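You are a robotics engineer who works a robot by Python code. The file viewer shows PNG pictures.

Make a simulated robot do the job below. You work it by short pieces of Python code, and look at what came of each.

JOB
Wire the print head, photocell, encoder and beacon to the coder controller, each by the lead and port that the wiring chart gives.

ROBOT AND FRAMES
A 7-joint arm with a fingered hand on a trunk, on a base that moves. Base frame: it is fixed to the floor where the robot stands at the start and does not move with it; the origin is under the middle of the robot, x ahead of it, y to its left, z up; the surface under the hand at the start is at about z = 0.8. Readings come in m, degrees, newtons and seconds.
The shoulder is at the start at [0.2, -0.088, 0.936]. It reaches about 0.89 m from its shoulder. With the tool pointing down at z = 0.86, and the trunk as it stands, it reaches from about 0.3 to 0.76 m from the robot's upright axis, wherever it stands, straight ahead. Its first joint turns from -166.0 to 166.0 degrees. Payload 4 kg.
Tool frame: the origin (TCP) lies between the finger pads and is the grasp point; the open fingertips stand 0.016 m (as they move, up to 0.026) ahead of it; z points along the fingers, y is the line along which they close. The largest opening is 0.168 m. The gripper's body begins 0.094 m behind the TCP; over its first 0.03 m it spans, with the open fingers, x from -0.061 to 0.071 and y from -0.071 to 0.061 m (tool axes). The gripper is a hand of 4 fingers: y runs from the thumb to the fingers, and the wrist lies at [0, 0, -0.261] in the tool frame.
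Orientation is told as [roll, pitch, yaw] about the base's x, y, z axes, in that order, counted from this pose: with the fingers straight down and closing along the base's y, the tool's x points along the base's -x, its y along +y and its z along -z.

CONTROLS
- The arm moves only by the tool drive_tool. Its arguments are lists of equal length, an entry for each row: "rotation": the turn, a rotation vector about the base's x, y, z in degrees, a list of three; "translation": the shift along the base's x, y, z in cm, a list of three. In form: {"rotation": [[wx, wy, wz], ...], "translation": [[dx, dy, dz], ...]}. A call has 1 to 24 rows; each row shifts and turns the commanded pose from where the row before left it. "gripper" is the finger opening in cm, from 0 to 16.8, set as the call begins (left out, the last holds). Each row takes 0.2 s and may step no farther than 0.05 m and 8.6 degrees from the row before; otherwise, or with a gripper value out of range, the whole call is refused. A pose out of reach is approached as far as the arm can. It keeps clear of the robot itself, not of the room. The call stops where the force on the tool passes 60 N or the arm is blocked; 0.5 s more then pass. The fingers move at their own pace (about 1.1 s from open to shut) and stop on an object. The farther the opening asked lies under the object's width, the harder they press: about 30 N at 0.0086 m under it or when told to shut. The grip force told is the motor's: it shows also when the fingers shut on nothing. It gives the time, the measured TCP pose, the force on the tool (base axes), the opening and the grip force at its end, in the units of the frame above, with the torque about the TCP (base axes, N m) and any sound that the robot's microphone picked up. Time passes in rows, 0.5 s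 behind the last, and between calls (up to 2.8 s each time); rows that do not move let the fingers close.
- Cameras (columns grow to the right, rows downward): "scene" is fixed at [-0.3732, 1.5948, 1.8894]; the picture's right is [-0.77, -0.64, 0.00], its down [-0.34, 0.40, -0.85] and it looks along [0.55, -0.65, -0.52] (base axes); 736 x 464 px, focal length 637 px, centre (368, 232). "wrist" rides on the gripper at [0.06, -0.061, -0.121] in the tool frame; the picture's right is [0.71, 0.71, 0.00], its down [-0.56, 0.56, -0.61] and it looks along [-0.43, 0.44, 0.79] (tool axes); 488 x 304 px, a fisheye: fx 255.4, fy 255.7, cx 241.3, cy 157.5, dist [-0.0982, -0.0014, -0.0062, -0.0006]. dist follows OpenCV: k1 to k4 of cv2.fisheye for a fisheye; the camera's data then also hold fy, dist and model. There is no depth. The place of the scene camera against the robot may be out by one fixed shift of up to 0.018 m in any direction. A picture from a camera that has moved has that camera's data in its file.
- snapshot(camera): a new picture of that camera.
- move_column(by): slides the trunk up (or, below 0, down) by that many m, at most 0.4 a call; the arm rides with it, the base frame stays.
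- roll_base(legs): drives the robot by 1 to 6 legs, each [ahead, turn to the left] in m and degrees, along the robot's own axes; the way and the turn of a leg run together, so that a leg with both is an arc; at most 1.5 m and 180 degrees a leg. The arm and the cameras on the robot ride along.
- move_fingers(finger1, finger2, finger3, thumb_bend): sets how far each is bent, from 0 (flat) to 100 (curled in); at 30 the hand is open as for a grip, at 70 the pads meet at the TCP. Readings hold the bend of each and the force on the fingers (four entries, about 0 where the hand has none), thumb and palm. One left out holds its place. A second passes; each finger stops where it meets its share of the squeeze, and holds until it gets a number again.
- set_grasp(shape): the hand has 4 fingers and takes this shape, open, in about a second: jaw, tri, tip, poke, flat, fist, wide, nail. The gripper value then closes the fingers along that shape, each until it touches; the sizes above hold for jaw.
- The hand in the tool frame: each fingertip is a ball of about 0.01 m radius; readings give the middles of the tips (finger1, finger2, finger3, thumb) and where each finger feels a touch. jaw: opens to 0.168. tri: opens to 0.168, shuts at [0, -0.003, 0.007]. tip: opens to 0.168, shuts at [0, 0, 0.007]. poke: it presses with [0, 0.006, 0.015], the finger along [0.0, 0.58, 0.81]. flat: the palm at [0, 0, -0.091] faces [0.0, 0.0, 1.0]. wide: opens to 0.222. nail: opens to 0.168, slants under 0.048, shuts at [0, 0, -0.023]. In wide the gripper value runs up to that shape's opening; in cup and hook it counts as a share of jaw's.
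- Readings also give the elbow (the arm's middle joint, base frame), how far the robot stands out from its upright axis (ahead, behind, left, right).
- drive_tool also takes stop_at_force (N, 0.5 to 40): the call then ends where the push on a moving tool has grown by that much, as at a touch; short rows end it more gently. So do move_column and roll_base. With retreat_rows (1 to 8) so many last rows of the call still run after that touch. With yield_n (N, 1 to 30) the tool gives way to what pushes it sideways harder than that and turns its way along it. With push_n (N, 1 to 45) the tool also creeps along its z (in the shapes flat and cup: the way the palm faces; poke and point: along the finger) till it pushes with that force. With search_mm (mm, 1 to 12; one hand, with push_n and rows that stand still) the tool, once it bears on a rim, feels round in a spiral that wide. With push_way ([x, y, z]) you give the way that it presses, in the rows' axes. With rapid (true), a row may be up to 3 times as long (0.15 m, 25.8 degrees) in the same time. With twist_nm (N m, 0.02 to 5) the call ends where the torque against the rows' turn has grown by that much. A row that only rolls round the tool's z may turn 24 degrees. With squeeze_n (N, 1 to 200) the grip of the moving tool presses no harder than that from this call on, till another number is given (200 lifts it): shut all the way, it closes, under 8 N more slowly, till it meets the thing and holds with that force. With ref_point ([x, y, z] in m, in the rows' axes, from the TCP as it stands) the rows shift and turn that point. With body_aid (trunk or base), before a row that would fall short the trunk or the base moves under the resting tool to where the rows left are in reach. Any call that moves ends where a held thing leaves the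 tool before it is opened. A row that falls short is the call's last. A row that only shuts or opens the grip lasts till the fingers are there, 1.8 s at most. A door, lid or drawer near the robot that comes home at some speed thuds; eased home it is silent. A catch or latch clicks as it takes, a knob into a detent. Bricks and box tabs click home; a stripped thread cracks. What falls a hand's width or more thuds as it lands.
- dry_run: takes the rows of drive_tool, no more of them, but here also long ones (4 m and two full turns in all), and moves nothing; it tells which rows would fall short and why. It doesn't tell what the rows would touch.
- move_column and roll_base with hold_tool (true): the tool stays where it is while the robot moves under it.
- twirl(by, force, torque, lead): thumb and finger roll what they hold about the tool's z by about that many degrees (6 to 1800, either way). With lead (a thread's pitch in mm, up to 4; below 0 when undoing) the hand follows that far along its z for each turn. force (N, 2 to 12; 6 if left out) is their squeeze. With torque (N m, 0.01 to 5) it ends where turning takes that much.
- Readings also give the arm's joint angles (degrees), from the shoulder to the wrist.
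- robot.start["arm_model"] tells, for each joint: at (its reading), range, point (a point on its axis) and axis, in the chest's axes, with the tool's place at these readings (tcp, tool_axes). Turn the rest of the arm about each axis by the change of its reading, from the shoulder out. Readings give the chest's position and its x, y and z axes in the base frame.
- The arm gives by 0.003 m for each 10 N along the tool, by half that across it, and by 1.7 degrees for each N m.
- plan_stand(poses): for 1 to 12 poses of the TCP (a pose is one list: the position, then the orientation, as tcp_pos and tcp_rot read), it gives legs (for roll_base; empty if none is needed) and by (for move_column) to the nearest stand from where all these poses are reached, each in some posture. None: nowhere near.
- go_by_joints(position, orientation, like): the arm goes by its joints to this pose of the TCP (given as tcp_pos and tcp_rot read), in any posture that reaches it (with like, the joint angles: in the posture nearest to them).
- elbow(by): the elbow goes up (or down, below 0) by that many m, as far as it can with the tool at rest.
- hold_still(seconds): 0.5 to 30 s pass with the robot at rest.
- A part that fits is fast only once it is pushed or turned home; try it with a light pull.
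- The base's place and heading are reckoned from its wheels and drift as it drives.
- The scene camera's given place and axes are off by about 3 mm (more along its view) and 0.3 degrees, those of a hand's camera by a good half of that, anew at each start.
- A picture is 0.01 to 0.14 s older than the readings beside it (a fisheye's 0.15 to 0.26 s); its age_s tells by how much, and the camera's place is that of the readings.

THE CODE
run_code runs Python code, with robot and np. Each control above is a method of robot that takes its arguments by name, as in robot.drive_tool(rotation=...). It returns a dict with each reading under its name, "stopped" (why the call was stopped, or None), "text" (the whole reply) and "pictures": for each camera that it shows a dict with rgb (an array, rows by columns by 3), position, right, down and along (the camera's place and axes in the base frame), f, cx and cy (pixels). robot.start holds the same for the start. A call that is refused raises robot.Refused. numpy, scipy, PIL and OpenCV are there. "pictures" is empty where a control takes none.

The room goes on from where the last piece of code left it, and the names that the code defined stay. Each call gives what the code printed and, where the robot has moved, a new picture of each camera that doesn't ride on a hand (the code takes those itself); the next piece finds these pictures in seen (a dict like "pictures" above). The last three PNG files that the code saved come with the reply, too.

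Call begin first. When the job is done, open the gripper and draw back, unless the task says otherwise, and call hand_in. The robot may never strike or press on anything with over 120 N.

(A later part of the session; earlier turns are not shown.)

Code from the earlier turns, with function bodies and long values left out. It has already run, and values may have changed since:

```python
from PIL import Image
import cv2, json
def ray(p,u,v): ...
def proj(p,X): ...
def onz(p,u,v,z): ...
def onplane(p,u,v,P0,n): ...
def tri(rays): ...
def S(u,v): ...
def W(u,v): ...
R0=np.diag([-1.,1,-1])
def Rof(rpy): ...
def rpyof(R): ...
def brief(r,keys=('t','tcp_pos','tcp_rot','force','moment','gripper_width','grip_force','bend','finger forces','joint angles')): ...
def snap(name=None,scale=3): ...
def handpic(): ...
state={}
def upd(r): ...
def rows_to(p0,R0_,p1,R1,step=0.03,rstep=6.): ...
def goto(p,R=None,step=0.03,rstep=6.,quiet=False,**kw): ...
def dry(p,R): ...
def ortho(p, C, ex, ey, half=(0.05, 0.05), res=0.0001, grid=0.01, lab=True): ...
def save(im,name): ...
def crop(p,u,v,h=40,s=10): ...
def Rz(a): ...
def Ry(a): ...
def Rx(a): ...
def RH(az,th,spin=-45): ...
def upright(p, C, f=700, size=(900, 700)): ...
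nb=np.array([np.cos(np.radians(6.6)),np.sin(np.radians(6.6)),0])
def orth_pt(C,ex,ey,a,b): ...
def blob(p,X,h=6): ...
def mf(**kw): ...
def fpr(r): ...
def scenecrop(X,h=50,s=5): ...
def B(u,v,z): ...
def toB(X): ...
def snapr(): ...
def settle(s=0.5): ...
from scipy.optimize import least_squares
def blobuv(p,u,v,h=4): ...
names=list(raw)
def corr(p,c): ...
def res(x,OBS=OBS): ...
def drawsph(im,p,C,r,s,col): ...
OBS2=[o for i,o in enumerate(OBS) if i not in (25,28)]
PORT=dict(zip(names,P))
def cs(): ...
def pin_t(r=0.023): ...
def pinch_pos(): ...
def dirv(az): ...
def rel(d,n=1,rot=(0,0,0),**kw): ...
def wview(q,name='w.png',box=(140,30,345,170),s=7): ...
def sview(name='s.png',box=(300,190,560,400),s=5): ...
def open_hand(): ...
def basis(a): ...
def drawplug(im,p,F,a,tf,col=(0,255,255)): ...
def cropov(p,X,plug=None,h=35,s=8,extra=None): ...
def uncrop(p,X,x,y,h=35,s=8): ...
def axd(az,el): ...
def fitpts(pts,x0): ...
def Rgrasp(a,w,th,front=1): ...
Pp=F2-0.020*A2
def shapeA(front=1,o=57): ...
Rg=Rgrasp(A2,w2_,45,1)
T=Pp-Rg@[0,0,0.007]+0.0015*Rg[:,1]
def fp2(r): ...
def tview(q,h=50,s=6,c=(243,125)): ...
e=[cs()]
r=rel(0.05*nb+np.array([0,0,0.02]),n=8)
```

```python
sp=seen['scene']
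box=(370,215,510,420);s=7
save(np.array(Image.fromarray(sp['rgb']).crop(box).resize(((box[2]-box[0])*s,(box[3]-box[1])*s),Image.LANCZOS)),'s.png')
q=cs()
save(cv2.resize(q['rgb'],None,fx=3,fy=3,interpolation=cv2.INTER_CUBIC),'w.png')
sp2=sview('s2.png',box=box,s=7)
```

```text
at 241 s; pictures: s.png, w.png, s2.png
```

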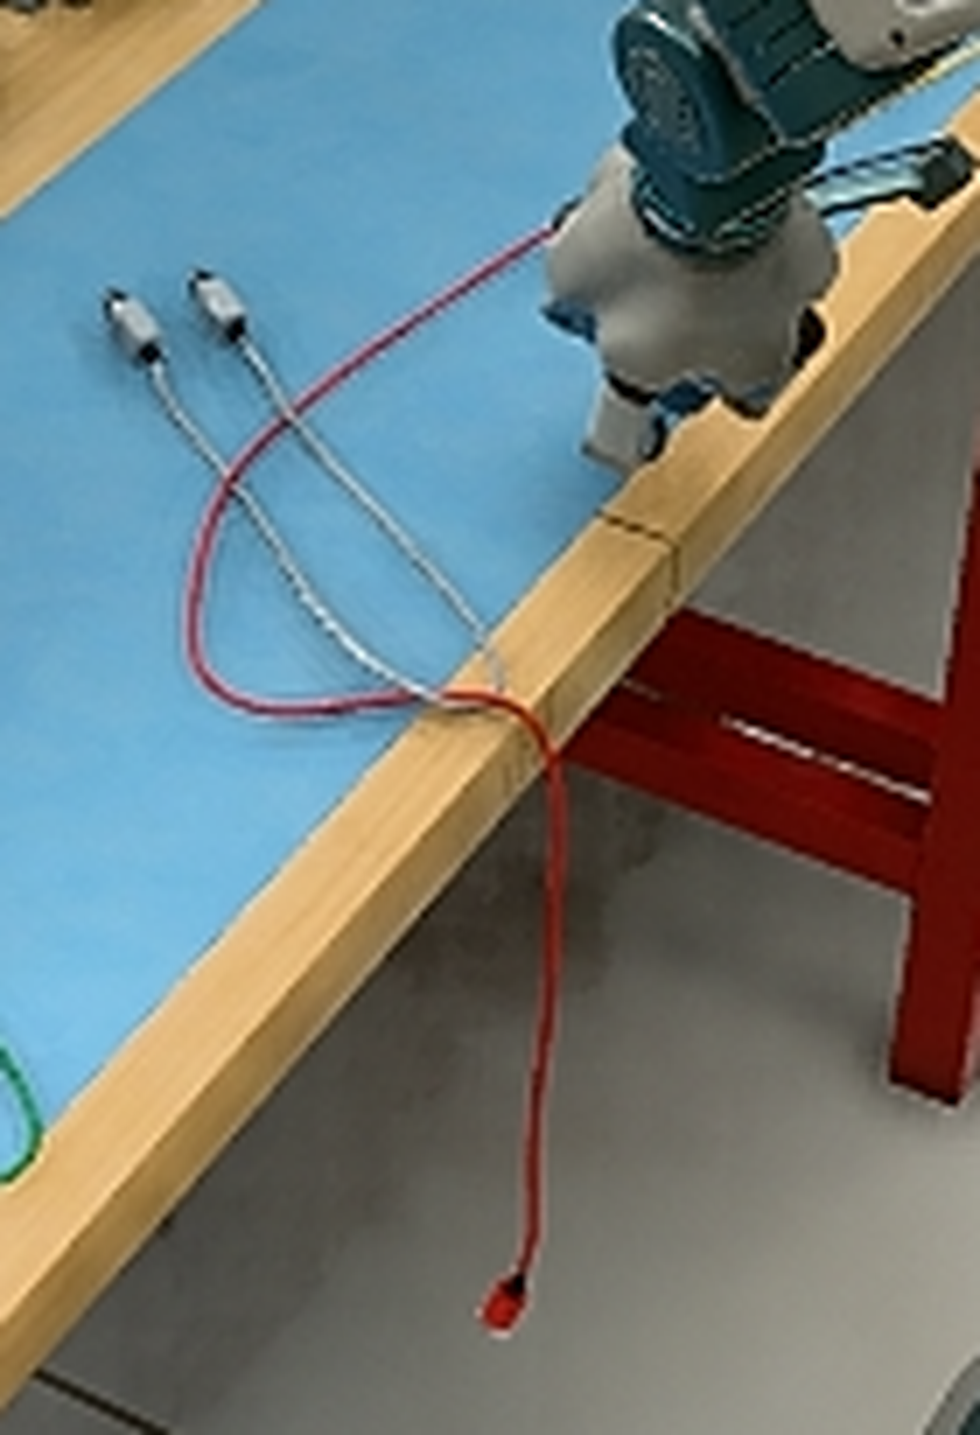

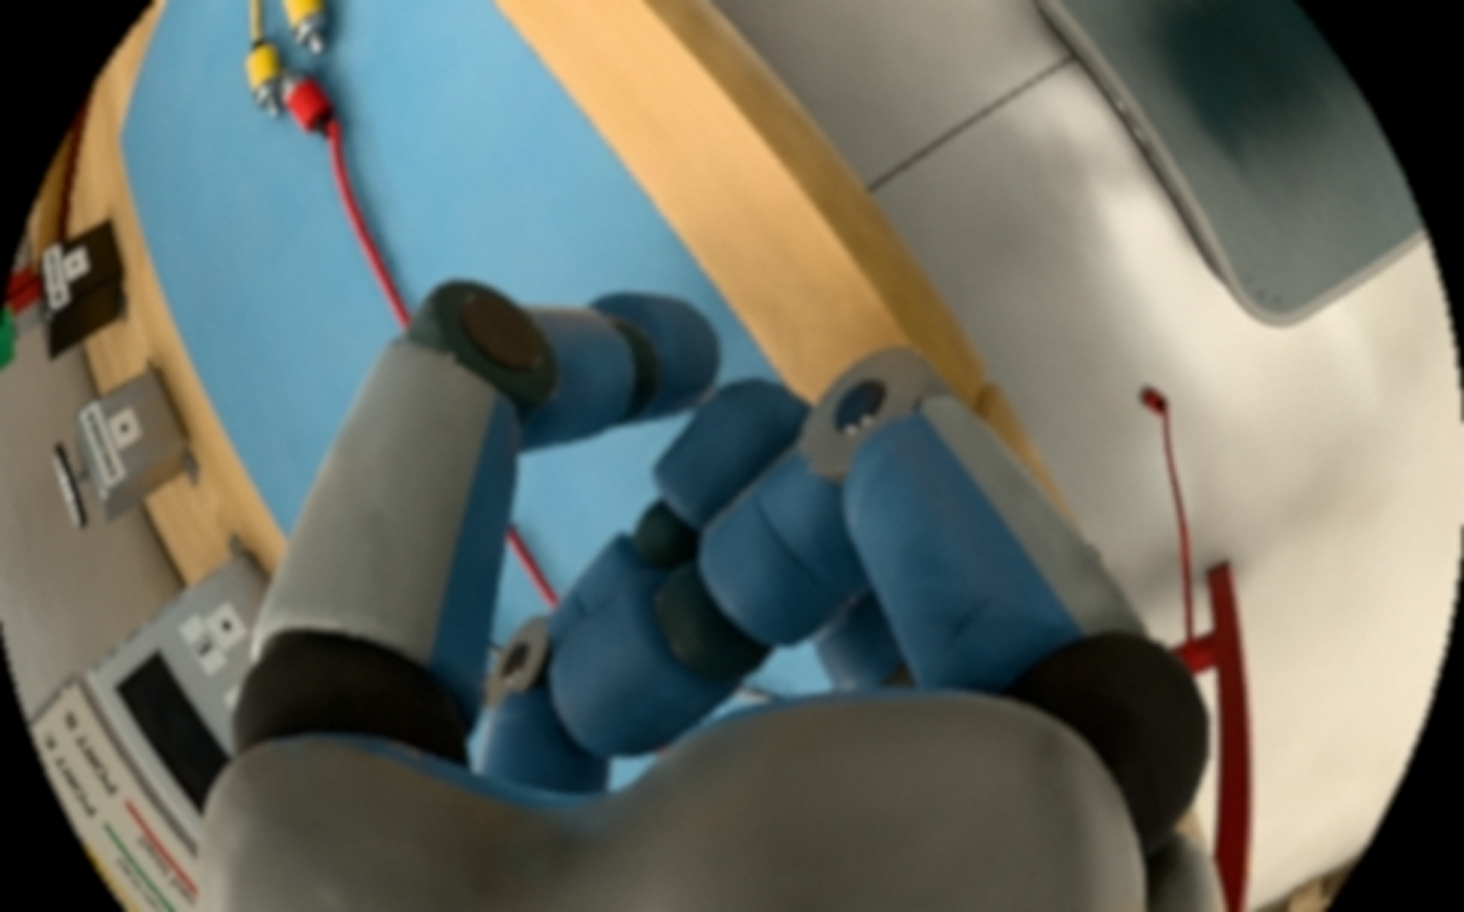

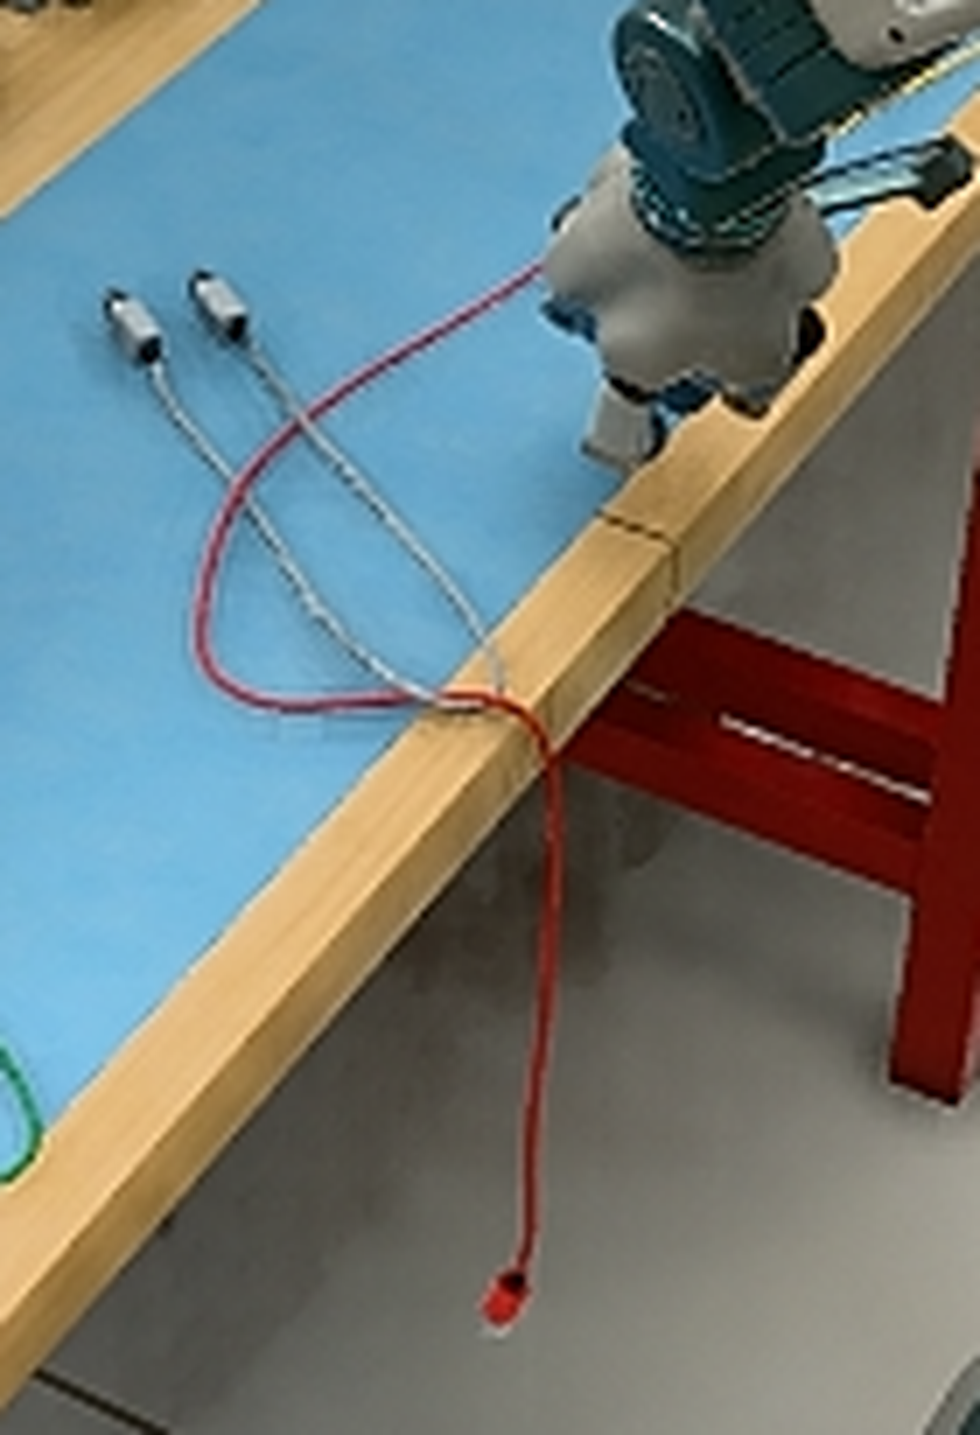

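```python
def redc(p,box):
    g=p['rgb'][box[1]:box[3],box[0]:box[2]].astype(float); m=np.clip(g[...,0]-g[...,1]-50,0,None)
    yy,xx=np.mgrid[box[1]:box[3],box[0]:box[2]]
    return (round((m*xx).sum()/max(m.sum(),1),2),round((m*yy).sum()/max(m.sum(),1),2),int(m.sum()))
HB=(430,396,456,430)
print(redc(sp,HB),redc(sp2,HB))
r=goto([0.42,0.40,0.95],RH(30,0),quiet=True,squeeze_n=200); s3=sview(None); print(r['t'],redc(s3,HB))
r=mf(finger2=45,thumb_bend=45); mf(finger3=45); settle(1); mf(finger1=45); r=settle(1.5); 
s4=sview('s.png',box=(370,215,510,420),s=7); print(r['t'],redc(s4,HB))
```

```text
(np.float64(441.14), np.float64(401.55), 1119) (np.float64(441.38), np.float64(400.6), 1378)
242.5 (np.float64(441.41), np.float64(400.49), 1604)
248.8 (np.float64(441.43), np.float64(400.43), 1648)
at 249 s; pictures: scene, s.png
```

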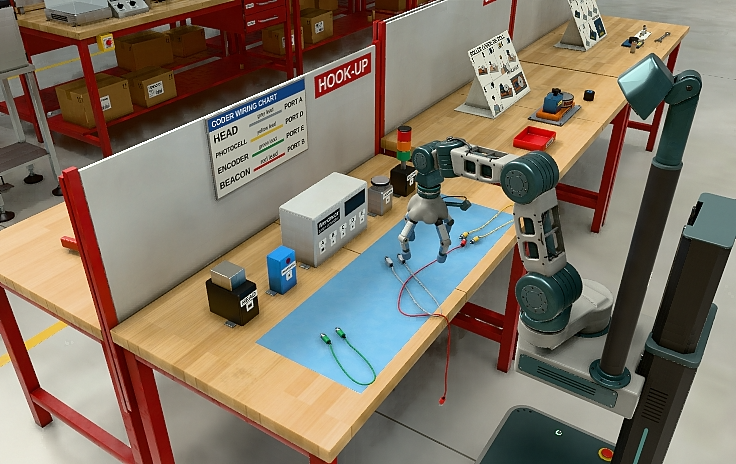

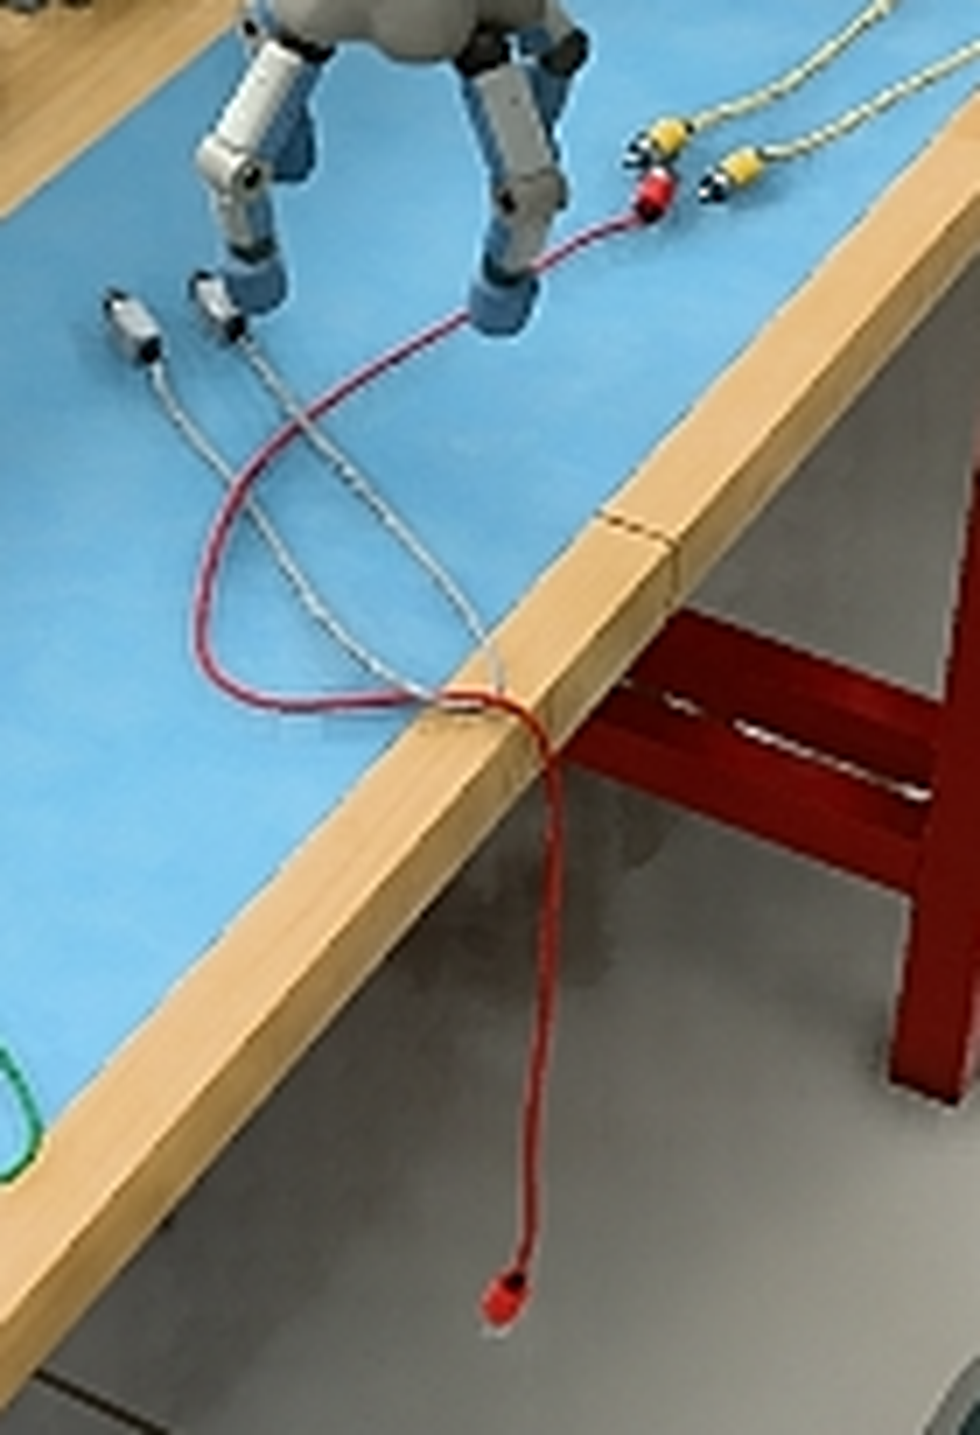

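```python
upd(robot.set_grasp(shape='jaw'))
r=goto([0.47,0.62,0.96],RH(-20,0))
r=goto([0.495,0.70,0.87],RH(-60,0)); settle(); a1=cs()
r=goto([0.495,0.70,0.87],RH(-20,0,180)); settle(); a2=cs()
def top(views,C,half=(0.05,0.06),res=0.00013,name='o.png'):
    save(np.hstack([ortho(w,C,[0,-1,0],[-1,0,0],half=half,res=res) for w in views]),name)
top((a1,a2),[0.495,0.705,0.807])
```

```text
t:251.9 | tcp_pos:[0.4695, 0.6196, 0.9609] | tcp_rot:[0.3, -0.2, -65.4] | force:[0.4, -0.1, 0.0] | moment:[0.0, 0.01, 0.0] | gripper_width:0.1679 | grip_force:0.0 | bend:[30.0, 30.0, 30.0, 30.0] | finger forces:[0.0, 0.0, 0.0, 0.0, 0.0, 0.1] | joint angles:[-72.3, 56.4, 30.8, 66.2, 0.8, 82.7, -2.8] STOP: None
t:253.9 | tcp_pos:[0.4949, 0.7009, 0.869] | tcp_rot:[0.0, 0.2, -105.0] | force:[-0.5, 0.3, 0.2] | moment:[-0.01, -0.03, 0.01] | gripper_width:0.1679 | grip_force:0.0 | bend:[30.0, 30.0, 30.0, 30.0] | finger forces:[0.0, 0.0, 0.1, 0.0, 0.1, 0.2] | joint angles:[-69.8, 46.5, 48.6, 54.3, -1.0, 76.9, 45.8] STOP: None
t:257.9 | tcp_pos:[0.4945, 0.6988, 0.8706] | tcp_rot:[-0.2, -0.1, 159.9] | force:[0.0, 0.8, -0.3] | moment:[0.0, 0.02, -0.01] | gripper_width:0.1679 | grip_force:0.0 | bend:[30.0, 30.0, 30.0, 30.0] | finger forces:[0.0, 0.0, 0.0, 0.0, 0.0, 0.0] | joint angles:[-73.5, 51.3, 51.7, 49.4, -1.3, 78.9, 140.3] STOP: None
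at 258 s; pictures: scene, o.png
```

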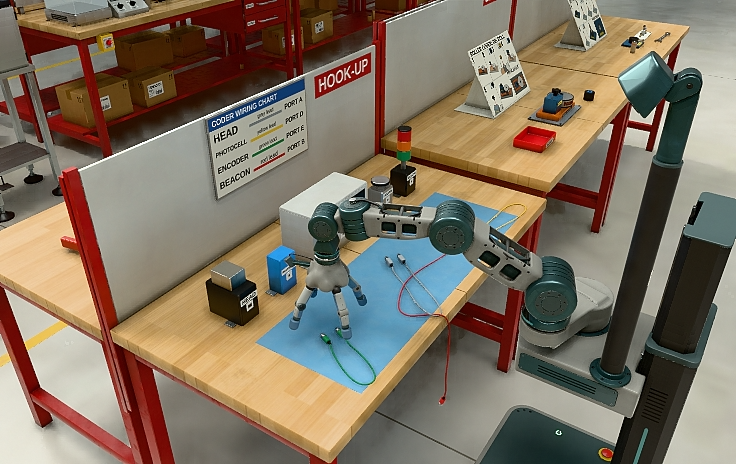

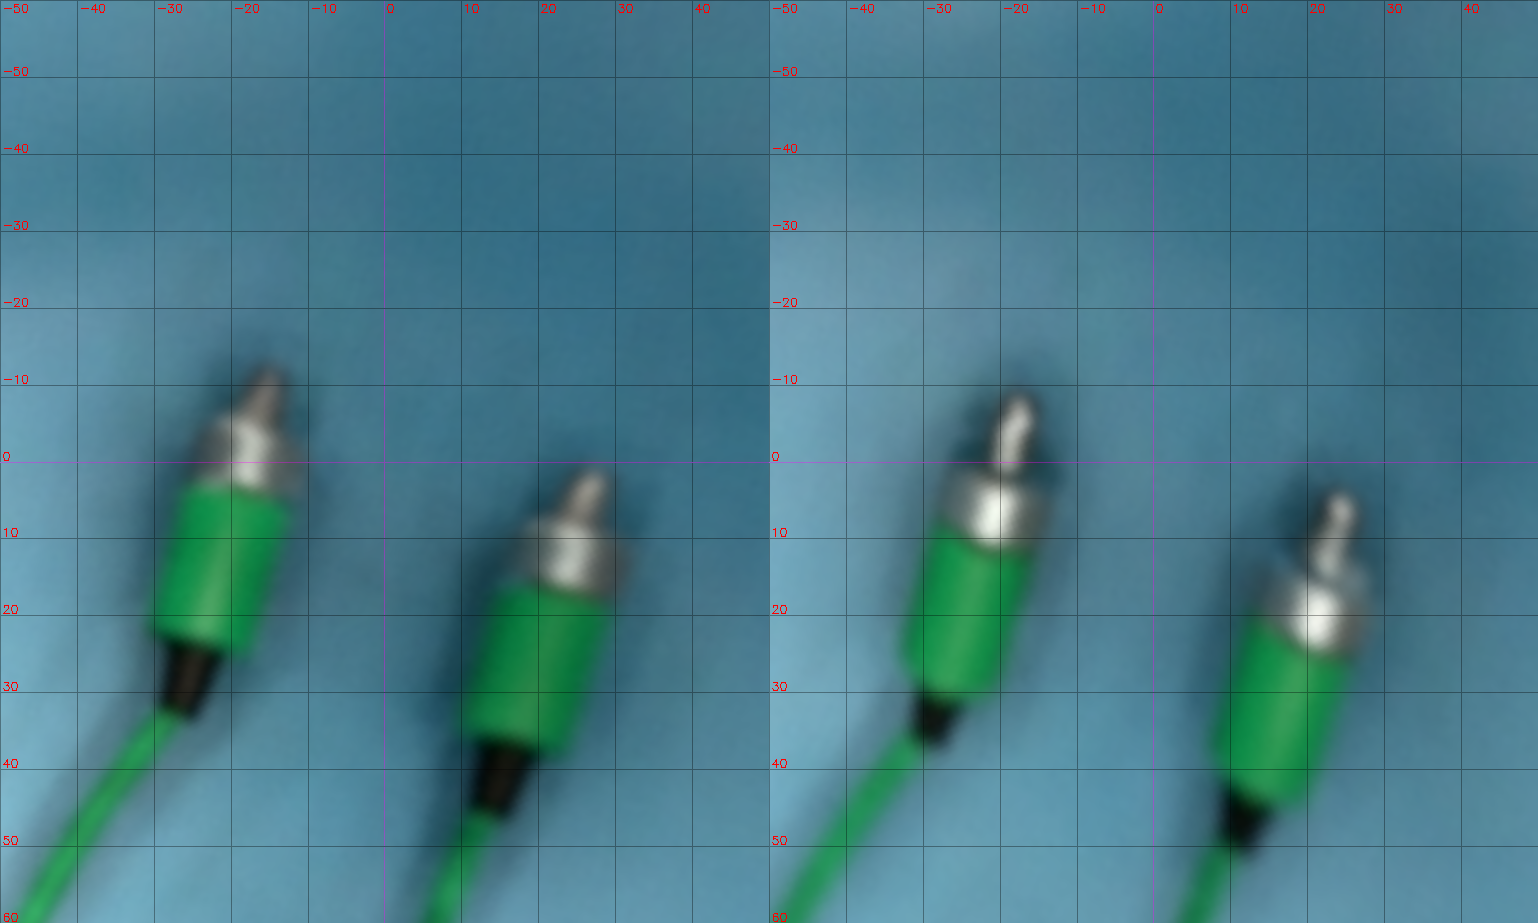

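```python
gv=[]
for yaw,pos in [(160,(0.48,0.70,0.85)),(-150,(0.48,0.70,0.85)),(-100,(0.48,0.70,0.85)),(-50,(0.48,0.70,0.85)),(0,(0.48,0.70,0.85)),(50,(0.48,0.70,0.85)),(50,(0.45,0.68,0.92)),(-50,(0.45,0.68,0.92))]:
    r=goto(pos,Rz(yaw)@R0,quiet=True,rstep=8); settle(); gv.append(snapr())
def colmask(p,col):
    g=p['rgb'].astype(float); R_,G_,B_=g[...,0],g[...,1],g[...,2]
    if col=='green': return np.clip((G_-B_)/(G_+B_+20)*4+0.2,0,1)*(G_>R_+10)
    if col=='red': return np.clip((R_-G_)/(R_+G_+20)*1.6,0,1)
    if col=='yellow': return np.clip((R_-B_)/(R_+B_+20)*1.2+0.2,0,1)
def cen(p,X,col,rad=0.016):
    m=colmask(p,col)>0.5
    m=cv2.morphologyEx(m.astype(np.uint8),cv2.MORPH_OPEN,np.ones((3,3),np.uint8))
    n,lab,st,ce=cv2.connectedComponentsWithStats(m)
    uv=proj(p,X); d=[np.linalg.norm(ce[i]-uv) if st[i,4]>60 else 1e9 for i in range(1,n)]
    i=int(np.argmin(d))+1; return ce[i],d[i-1],st[i,4]
G0=[np.array([0.479,0.728,0.807]),np.array([0.465,0.687,0.807])]
GO=[]
for p in gv:
    for k in (0,1):
        c,d,ar=cen(p,G0[k],'green'); print(k,c.round(1),round(d,1),ar,end=' | ')
        if d<12: GO.append((k,p,c))
    print()
def res2(x,useports=True):
    c=x[:6];G=x[6:12].reshape(2,3);P=x[12:].reshape(-1,3);out=[]
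    for k,p,uv in GO: out+=list(proj(corr(p,c),G[k])-uv)
    for k,p,uv in OBS2: out+=list((proj(corr(p,c),P[names.index(k)])-uv)*(1 if useports else 0.01))
    return np.r_[np.array(out)/0.7,c[:3]/np.radians(0.2),c[3:]/0.002,(G[:,2]-0.807)/0.001]
for up in (False,True):
    s=least_squares(lambda x:res2(x,up),np.r_[np.zeros(6),np.ravel(G0),np.ravel([PORT[n] for n in names])],loss='soft_l1',x_scale=0.001)
    print(np.degrees(s.x[:3]),s.x[3:6],s.x[6:12]); print((s.fun[:-8]*0.7).reshape(-1,2).round(1).tolist())
for n,b in zip(names,s.x[12:].reshape(-1,3)): print(n,toB(b))
```

```text
0 [200.6  99.8] 3.5 506 | 1 [244.1 133.7] 4.4 454 | 
0 [226.9  74.5] 2.5 611 | 1 [225.7 127.5] 2.4 494 | 
0 [260.6  82.6] 0.5 609 | 1 [213.2 115.1] 1.8 522 | 
0 [280.3 109.2] 0.8 553 | 1 [222.3  97.7] 2.8 582 | 
0 [267.  132.4] 2.7 491 | 1 [241.6  86.9] 3.2 600 | 
0 [240.7 141.3] 2.9 456 | 1 [264.1  96.2] 3.6 553 | 
0 [208.3 117.9] 1.9 254 | 1 [222.5  83.9] 1.9 292 | 
0 [287.6 100.3] 1.0 265 | 1 [247.3  91. ] 0.8 292 | 
[-0.1264 -0.0252 -0.0632] [ 0.001   0.0007 -0.0008] [0.4798 0.7282 0.8068 0.4667 0.6875 0.8069]
[[1.6, 0.1], [1.7, 0.3], [1.5, 0.0], [1.4, -0.1], [-0.8, -0.7], [-0.6, -0.5], [-0.9, -1.2], [-1.0, -1.8], [0.4, 0.7], [0.6, 0.5], [-0.3, 0.7], [-0.4, 0.3], [-0.7, 0.7], [-0.8, 0.3], [0.2, -0.2], [0.2, -0.1], [-0.0, -0.0], [0.0, -0.0], [-0.0, 0.0], [-0.0, -0.0], [-0.0, 0.0], [0.0, -0.0], [-0.0, -0.0], [-0.0, 0.0], [0.0, -0.0], [0.0, -0.0], [0.0, 0.0], [-0.0, -0.0], [0.0, -0.0], [0.0, 0.0], [0.0, 0.0], [-0.0, -0.0], [0.0, -0.0], [-0.0, 0.0], [-0.0, -0.0], [0.0, 0.0], [0.0, -0.0], [-0.0, -0.0], [0.0, 0.0], [-0.0, 0.0], [0.0, -0.0], [0.0, -0.0], [-0.0, 0.0]]
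[-0.095  -0.0739 -0.1739] [ 0.0013  0.0008 -0.0005] [0.4797 0.7281 0.8068 0.4667 0.6875 0.807 ]
[[1.5, 0.1], [1.7, 0.3], [1.5, -0.0], [1.4, -0.1], [-0.9, -0.8], [-0.7, -0.5], [-1.0, -1.2], [-1.0, -1.9], [0.3, 0.7], [0.6, 0.5], [-0.3, 0.7], [-0.4, 0.2], [-0.7, 0.6], [-0.8, 0.2], [0.2, -0.1], [0.3, -0.1], [0.1, -0.1], [-0.0, -0.1], [-0.1, 0.2], [-0.2, -0.4], [-0.2, 0.3], [0.7, -0.1], [-0.4, 0.2], [-0.2, 0.3], [0.1, -0.5], [-0.0, 0.1], [0.5, 0.2], [-1.2, -0.1], [0.2, -0.4], [0.0, 0.4], [0.5, 0.3], [-0.9, 0.0], [0.2, -0.2], [-0.0, 0.1], [-0.0, -0.7], [0.0, 0.8], [0.0, -0.0], [-0.1, -0.7], [0.0, 0.9], [-0.0, 0.1], [0.0, -0.1], [0.1, -0.2], [-0.1, 0.2]]
HEAD [0.7736 0.7096 0.8489]
PHOTO [0.7728 0.5506 0.8503]
A [0.7791 0.3937 0.8488]
B [0.7775 0.3423 0.8496]
C [0.778  0.2904 0.8499]
D [0.7813 0.2384 0.8486]
E [0.7815 0.186  0.8487]
ENC [0.7806 0.0295 0.8488]
BEA [ 0.7821 -0.1296  0.8494]
at 277 s; pictures: scene
```

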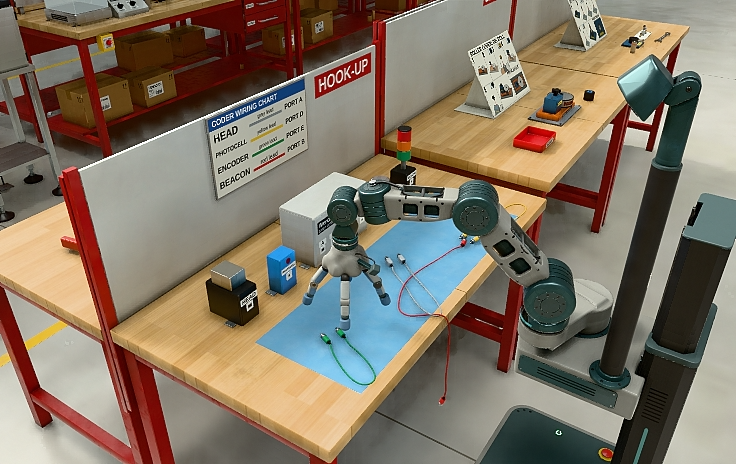

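```python
cal=s.x[:6].copy(); PORT=dict(zip(names,s.x[12:].reshape(-1,3))); GP=s.x[6:12].reshape(2,3)
UP=np.array([0,0,1.]); PT=np.array([0,0,0.0075])
r=goto([0.47,0.70,0.93],Rz(-150)@R0,quiet=True,rstep=8)
shapeA(1,62.5)
az=-15.5; Rg=Rgrasp(dirv(az),UP,45,1)
Pp=GP[0]-0.002*dirv(az); Pp[2]=0.812
print(dry(Pp-Rg@PT,Rg))
r=goto(Pp+[0,0,0.03]-Rg@PT,Rg); settle(); h1=cs()
Fg=GP[0]+0.018*dirv(az)
r=goto(Pp+[0,0,0.012]-Rg@PT,Rg,step=0.01,stop_at_force=2); settle(); h2=cs()
save(np.hstack([cropov(c,GP[0],(Fg,dirv(az)),h=60,s=6) for c in (h1,h2)]),'o.png')
```

```text
[100.0, 62.0, 84.0, 62.0] [0.0, 0.0, 0.1, 0.0, 0.0, 0.0] [[-0.0237, -0.0004, -0.0527], [0.0, 0.0259, 0.0073], [0.0131, 0.0, -0.0161], [-0.0001, -0.0269, 0.0062]] 0.0542 0.2
every row is in reach
fingertips at the last pose, as now bent (base frame): [[0.422, 0.743, 0.839], [0.471, 0.703, 0.813], [0.471, 0.73, 0.839], [0.486, 0.754, 0.813]]
t:291.3 | tcp_pos:[0.4728, 0.7285, 0.8473] | tcp_rot:[-0.2, 45.1, 164.1] | force:[0.6, 0.0, 0.2] | moment:[-0.02, 0.02, 0.05] | gripper_width:0.0541 | grip_force:0.1 | bend:[100.0, 62.0, 84.0, 62.0] | finger forces:[0.0, 0.1, 0.0, 0.0, 0.0, 0.1] | joint angles:[-105.2, 60.2, 54.3, 66.6, 47.4, 27.7, 122.6] STOP: None
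t:293.0 | tcp_pos:[0.4731, 0.7303, 0.8286] | tcp_rot:[-0.2, 45.1, 164.3] | force:[-0.1, -0.5, 1.2] | moment:[-0.01, 0.04, 0.04] | gripper_width:0.0541 | grip_force:0.1 | bend:[100.0, 62.0, 84.0, 62.0] | finger forces:[0.1, 0.1, 0.0, 0.1, 0.1, 0.1] | joint angles:[-104.9, 59.8, 56.5, 66.5, 46.7, 26.2, 124.3] STOP: None
at 294 s; pictures: scene, o.png
```

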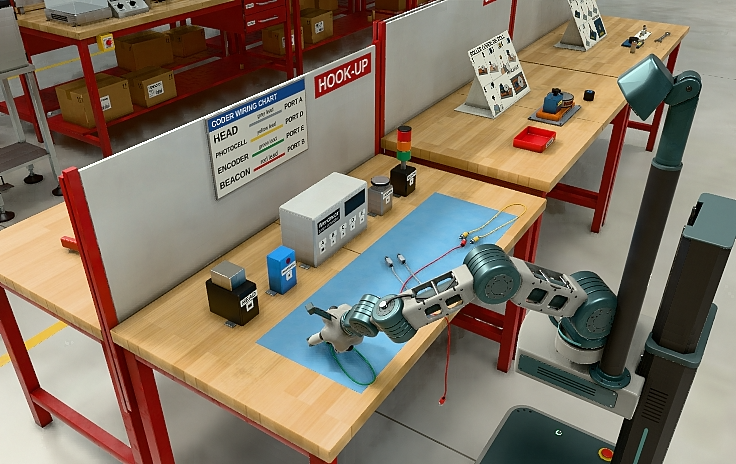

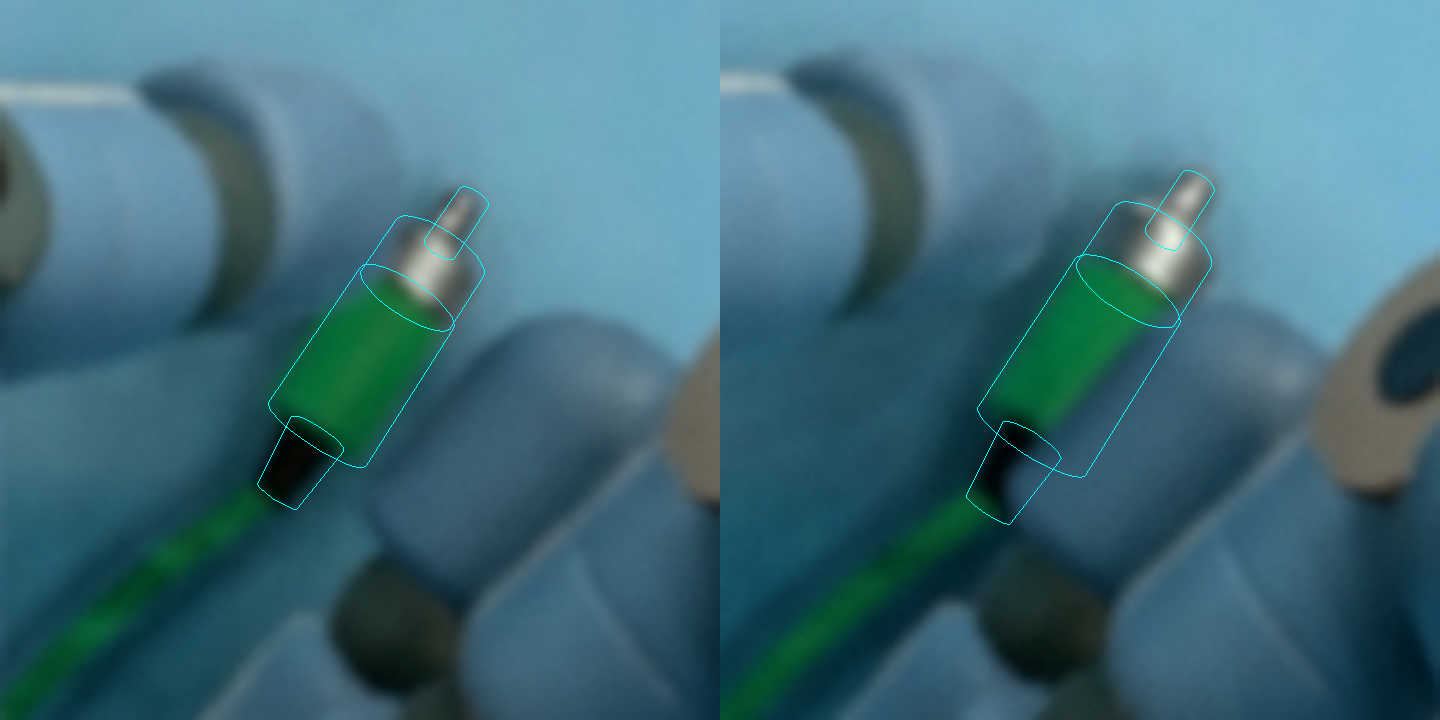

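```python
def pinchA():
    f=np.array(state['r']['fingertips']); return state['p']+state['R']@((f[1]+f[3])/2)
print(pinchA()-Pp)
r=rel([0,0,-0.016],n=16,stop_at_force=2); brief(r); fp2(r); print(pinchA()-Pp)
e=[]
for b in (65.5,67,68,68.7):
    r=mf(finger2=b,thumb_bend=b); fp2(r)
    if b>66: e.append(cs())
fp2(settle())
save(np.hstack([tview(q) for q in e]),'o.png')
```

```text
[0.0004 0.0007 0.012 ]
t:297.1 | tcp_pos:[0.473, 0.7315, 0.8162] | tcp_rot:[-0.2, 45.1, 164.3] | force:[-0.7, -0.3, 1.9] | moment:[-0.04, 0.01, 0.04] | gripper_width:0.0542 | grip_force:0.7 | bend:[100.0, 62.0, 84.0, 62.0] | finger forces:[0.0, 1.3, 0.0, 0.0, 0.2, 0.0] | joint angles:[-104.7, 59.7, 57.9, 66.7, 46.1, 25.1, 125.5] STOP: stopped in row 16: the force on the tool changed by as much as was asked; the commanded pose now lies on the row's line, as far along as the tool got
[100.0, 62.0, 84.0, 62.0] [0.0, 1.3, 0.0, 0.0, 0.2, 0.0] [[0.0003, 0.027, 0.007], [0.0007, -0.0258, 0.0068]] 0.0542 0.7 [None, [-0.0059, 0.0289, 0.0154], None, None] [-0.7, -0.3, 1.9]
[ 0.0001  0.0009 -0.0003]
[100.0, 65.0, 84.0, 64.0] [0.1, 0.5, 0.1, 0.1, 0.1, 0.1] [[0.0007, 0.0194, 0.0079], [-0.0004, -0.0211, 0.0071]] 0.0521 0.8 [None, [-0.0061, 0.021, 0.0173], None, None] [-0.7, -0.3, 0.0]
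[100.0, 66.0, 84.0, 67.0] [0.1, 0.6, 0.1, 0.0, 0.1, 0.1] [[0.0006, 0.0193, 0.0073], [0.0, -0.014, 0.0056]] 0.0499 0.8 [None, [-0.0067, 0.027, 0.0073], None, None] [-0.1, -0.9, 0.1]
[100.0, 67.0, 84.0, 69.0] [0.0, 2.7, 0.0, 0.0, 4.1, 0.1] [[-0.0001, 0.0152, 0.0066], [0.0003, -0.0126, 0.007]] 0.0499 3.3 [None, [-0.0015, 0.007, 0.0088], None, [-0.0021, -0.0058, 0.009]] [-0.7, 2.4, 2.3]
[100.0, 64.0, 84.0, 70.0] [0.1, 4.3, 0.1, 0.0, 1.5, 0.1] [[0.0006, 0.0217, 0.0096], [0.0001, -0.0076, 0.0079]] 0.0509 2.7 [None, [-0.0047, 0.0203, 0.0181], None, [-0.0019, -0.0005, 0.0115]] [0.8, 1.8, 3.8]
[100.0, 68.0, 84.0, 64.0] [0.1, 0.2, 0.0, 0.0, 0.2, 0.0] [[0.0, 0.0137, 0.0059], [-0.0003, -0.0216, 0.0063]] 0.0519 0.6 None [-0.5, 1.0, 0.2]
at 304 s; pictures: scene, o.png
```

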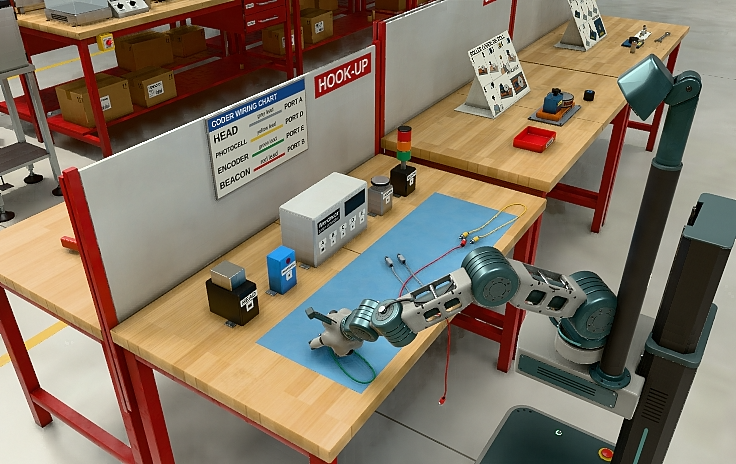

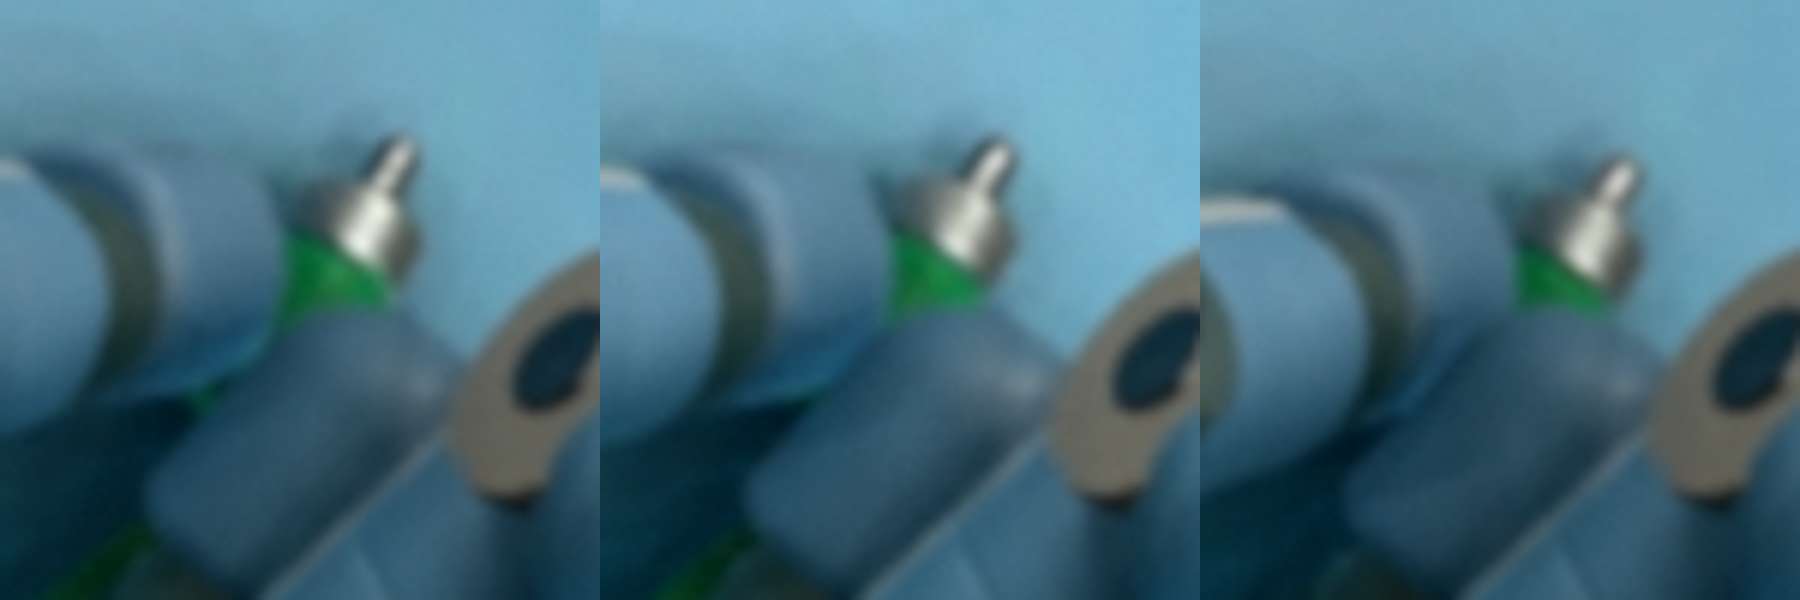

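```python
def fp3(r):
    f=np.array(r['fingertips'])*1000; t=r.get('touch') or [None]*4
    print(f"t={r['t']} f2=({f[1,1]:.1f},{f[1,2]:.1f}) th=({f[3,1]:.1f},{f[3,2]:.1f}) F={r['finger forces'][1]},{r['finger forces'][4]} oth={r['finger forces'][0]},{r['finger forces'][2]} grip={r['grip_force']} ext={r['force']} touch={t[1]},{t[3]}")
for i in range(3): fp3(settle())
fp3(mf(finger2=64,thumb_bend=64))
r=rel([0,0,0.001]); fp3(r); e=[cs()]
fp3(mf(thumb_bend=67.3)); fp3(settle())
fp3(mf(finger2=67.3)); fp3(settle()); e.append(cs())
for b in (68.5,69.5):
    print(b); fp3(mf(finger2=b))
    for i in range(3): fp3(settle())
e.append(cs())
save(np.hstack([tview(q) for q in e]),'o.png')
```

```text
t=304.7 f2=(11.0,5.1) th=(-19.6,6.9) F=0.0,1.0 oth=0.0,0.1 grip=0.9 ext=[-0.8, -1.3, 0.1] touch=None,[-0.006, -0.0202, 0.0184]
t=305.3 f2=(12.2,6.0) th=(-14.2,10.0) F=3.2,7.7 oth=0.0,0.0 grip=5.6 ext=[-1.1, 2.0, 4.4] touch=[-0.0019, 0.0053, 0.0087],[-0.0039, -0.0103, 0.0157]
t=305.9 f2=(9.5,3.7) th=(-21.0,7.0) F=0.3,0.1 oth=0.1,0.0 grip=0.0 ext=[-0.2, 0.4, 0.2] touch=None,None
t=307.4 f2=(21.6,6.8) th=(-23.0,6.1) F=0.9,0.1 oth=0.0,0.0 grip=0.9 ext=[-0.5, 0.4, 1.3] touch=[-0.0045, 0.0239, 0.0168],None
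t=307.8 f2=(22.9,7.7) th=(-23.0,6.1) F=0.1,0.2 oth=0.0,0.0 grip=0.0 ext=[0.3, -0.4, 0.2] touch=None,None
t=308.9 f2=(22.4,6.8) th=(-16.9,6.1) F=0.0,0.2 oth=0.0,0.1 grip=0.9 ext=[0.6, 0.5, 0.2] touch=None,None
t=309.4 f2=(22.4,6.8) th=(-16.9,6.1) F=0.0,0.2 oth=0.0,0.0 grip=0.1 ext=[0.1, 0.3, 0.8] touch=None,None
t=310.3 f2=(16.3,6.8) th=(-16.9,6.1) F=0.0,0.2 oth=0.1,0.1 grip=0.2 ext=[0.1, 1.2, 0.2] touch=None,None
t=310.8 f2=(16.3,6.8) th=(-16.9,6.1) F=0.0,0.2 oth=0.1,0.0 grip=0.4 ext=[-0.2, -0.1, 0.2] touch=None,None
68.5
t=311.7 f2=(14.2,7.3) th=(-16.9,6.1) F=0.1,0.2 oth=0.0,0.0 grip=0.6 ext=[-0.2, 0.4, 0.2] touch=None,None
t=312.2 f2=(14.2,7.3) th=(-16.9,6.1) F=0.1,0.4 oth=0.0,0.0 grip=0.6 ext=[-0.4, -0.2, -0.1] touch=None,None
t=312.7 f2=(14.2,7.3) th=(-16.9,6.1) F=0.0,0.2 oth=0.0,0.0 grip=0.8 ext=[-0.4, 0.0, -0.5] touch=None,None
t=313.2 f2=(14.2,7.3) th=(-16.9,6.1) F=0.1,0.1 oth=0.0,0.0 grip=0.1 ext=[0.9, 0.1, 1.2] touch=None,None
69.5
t=314.4 f2=(10.7,5.8) th=(-16.1,7.3) F=1.6,2.0 oth=0.1,0.0 grip=2.0 ext=[-1.0, 0.5, -0.5] touch=[-0.0022, 0.0031, 0.0091],[-0.0024, -0.0096, 0.0092]
t=314.9 f2=(10.7,5.8) th=(-16.1,7.3) F=1.6,2.1 oth=0.0,0.0 grip=2.4 ext=[0.1, 0.6, 1.2] touch=[-0.0018, 0.0047, 0.009],[-0.0025, -0.0094, 0.0097]
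t=315.4 f2=(10.7,5.8) th=(-16.1,7.3) F=1.7,2.2 oth=0.1,0.1 grip=1.9 ext=[0.3, 0.5, 1.1] touch=[-0.0023, 0.0038, 0.009],[-0.0019, -0.0088, 0.0088]
t=315.9 f2=(10.7,5.8) th=(-16.1,7.3) F=1.6,2.1 oth=0.1,0.0 grip=2.2 ext=[0.1, -0.1, -0.5] touch=[-0.0026, 0.0042, 0.0091],[-0.0017, -0.009, 0.0091]
at 316 s; pictures: scene, o.png
```

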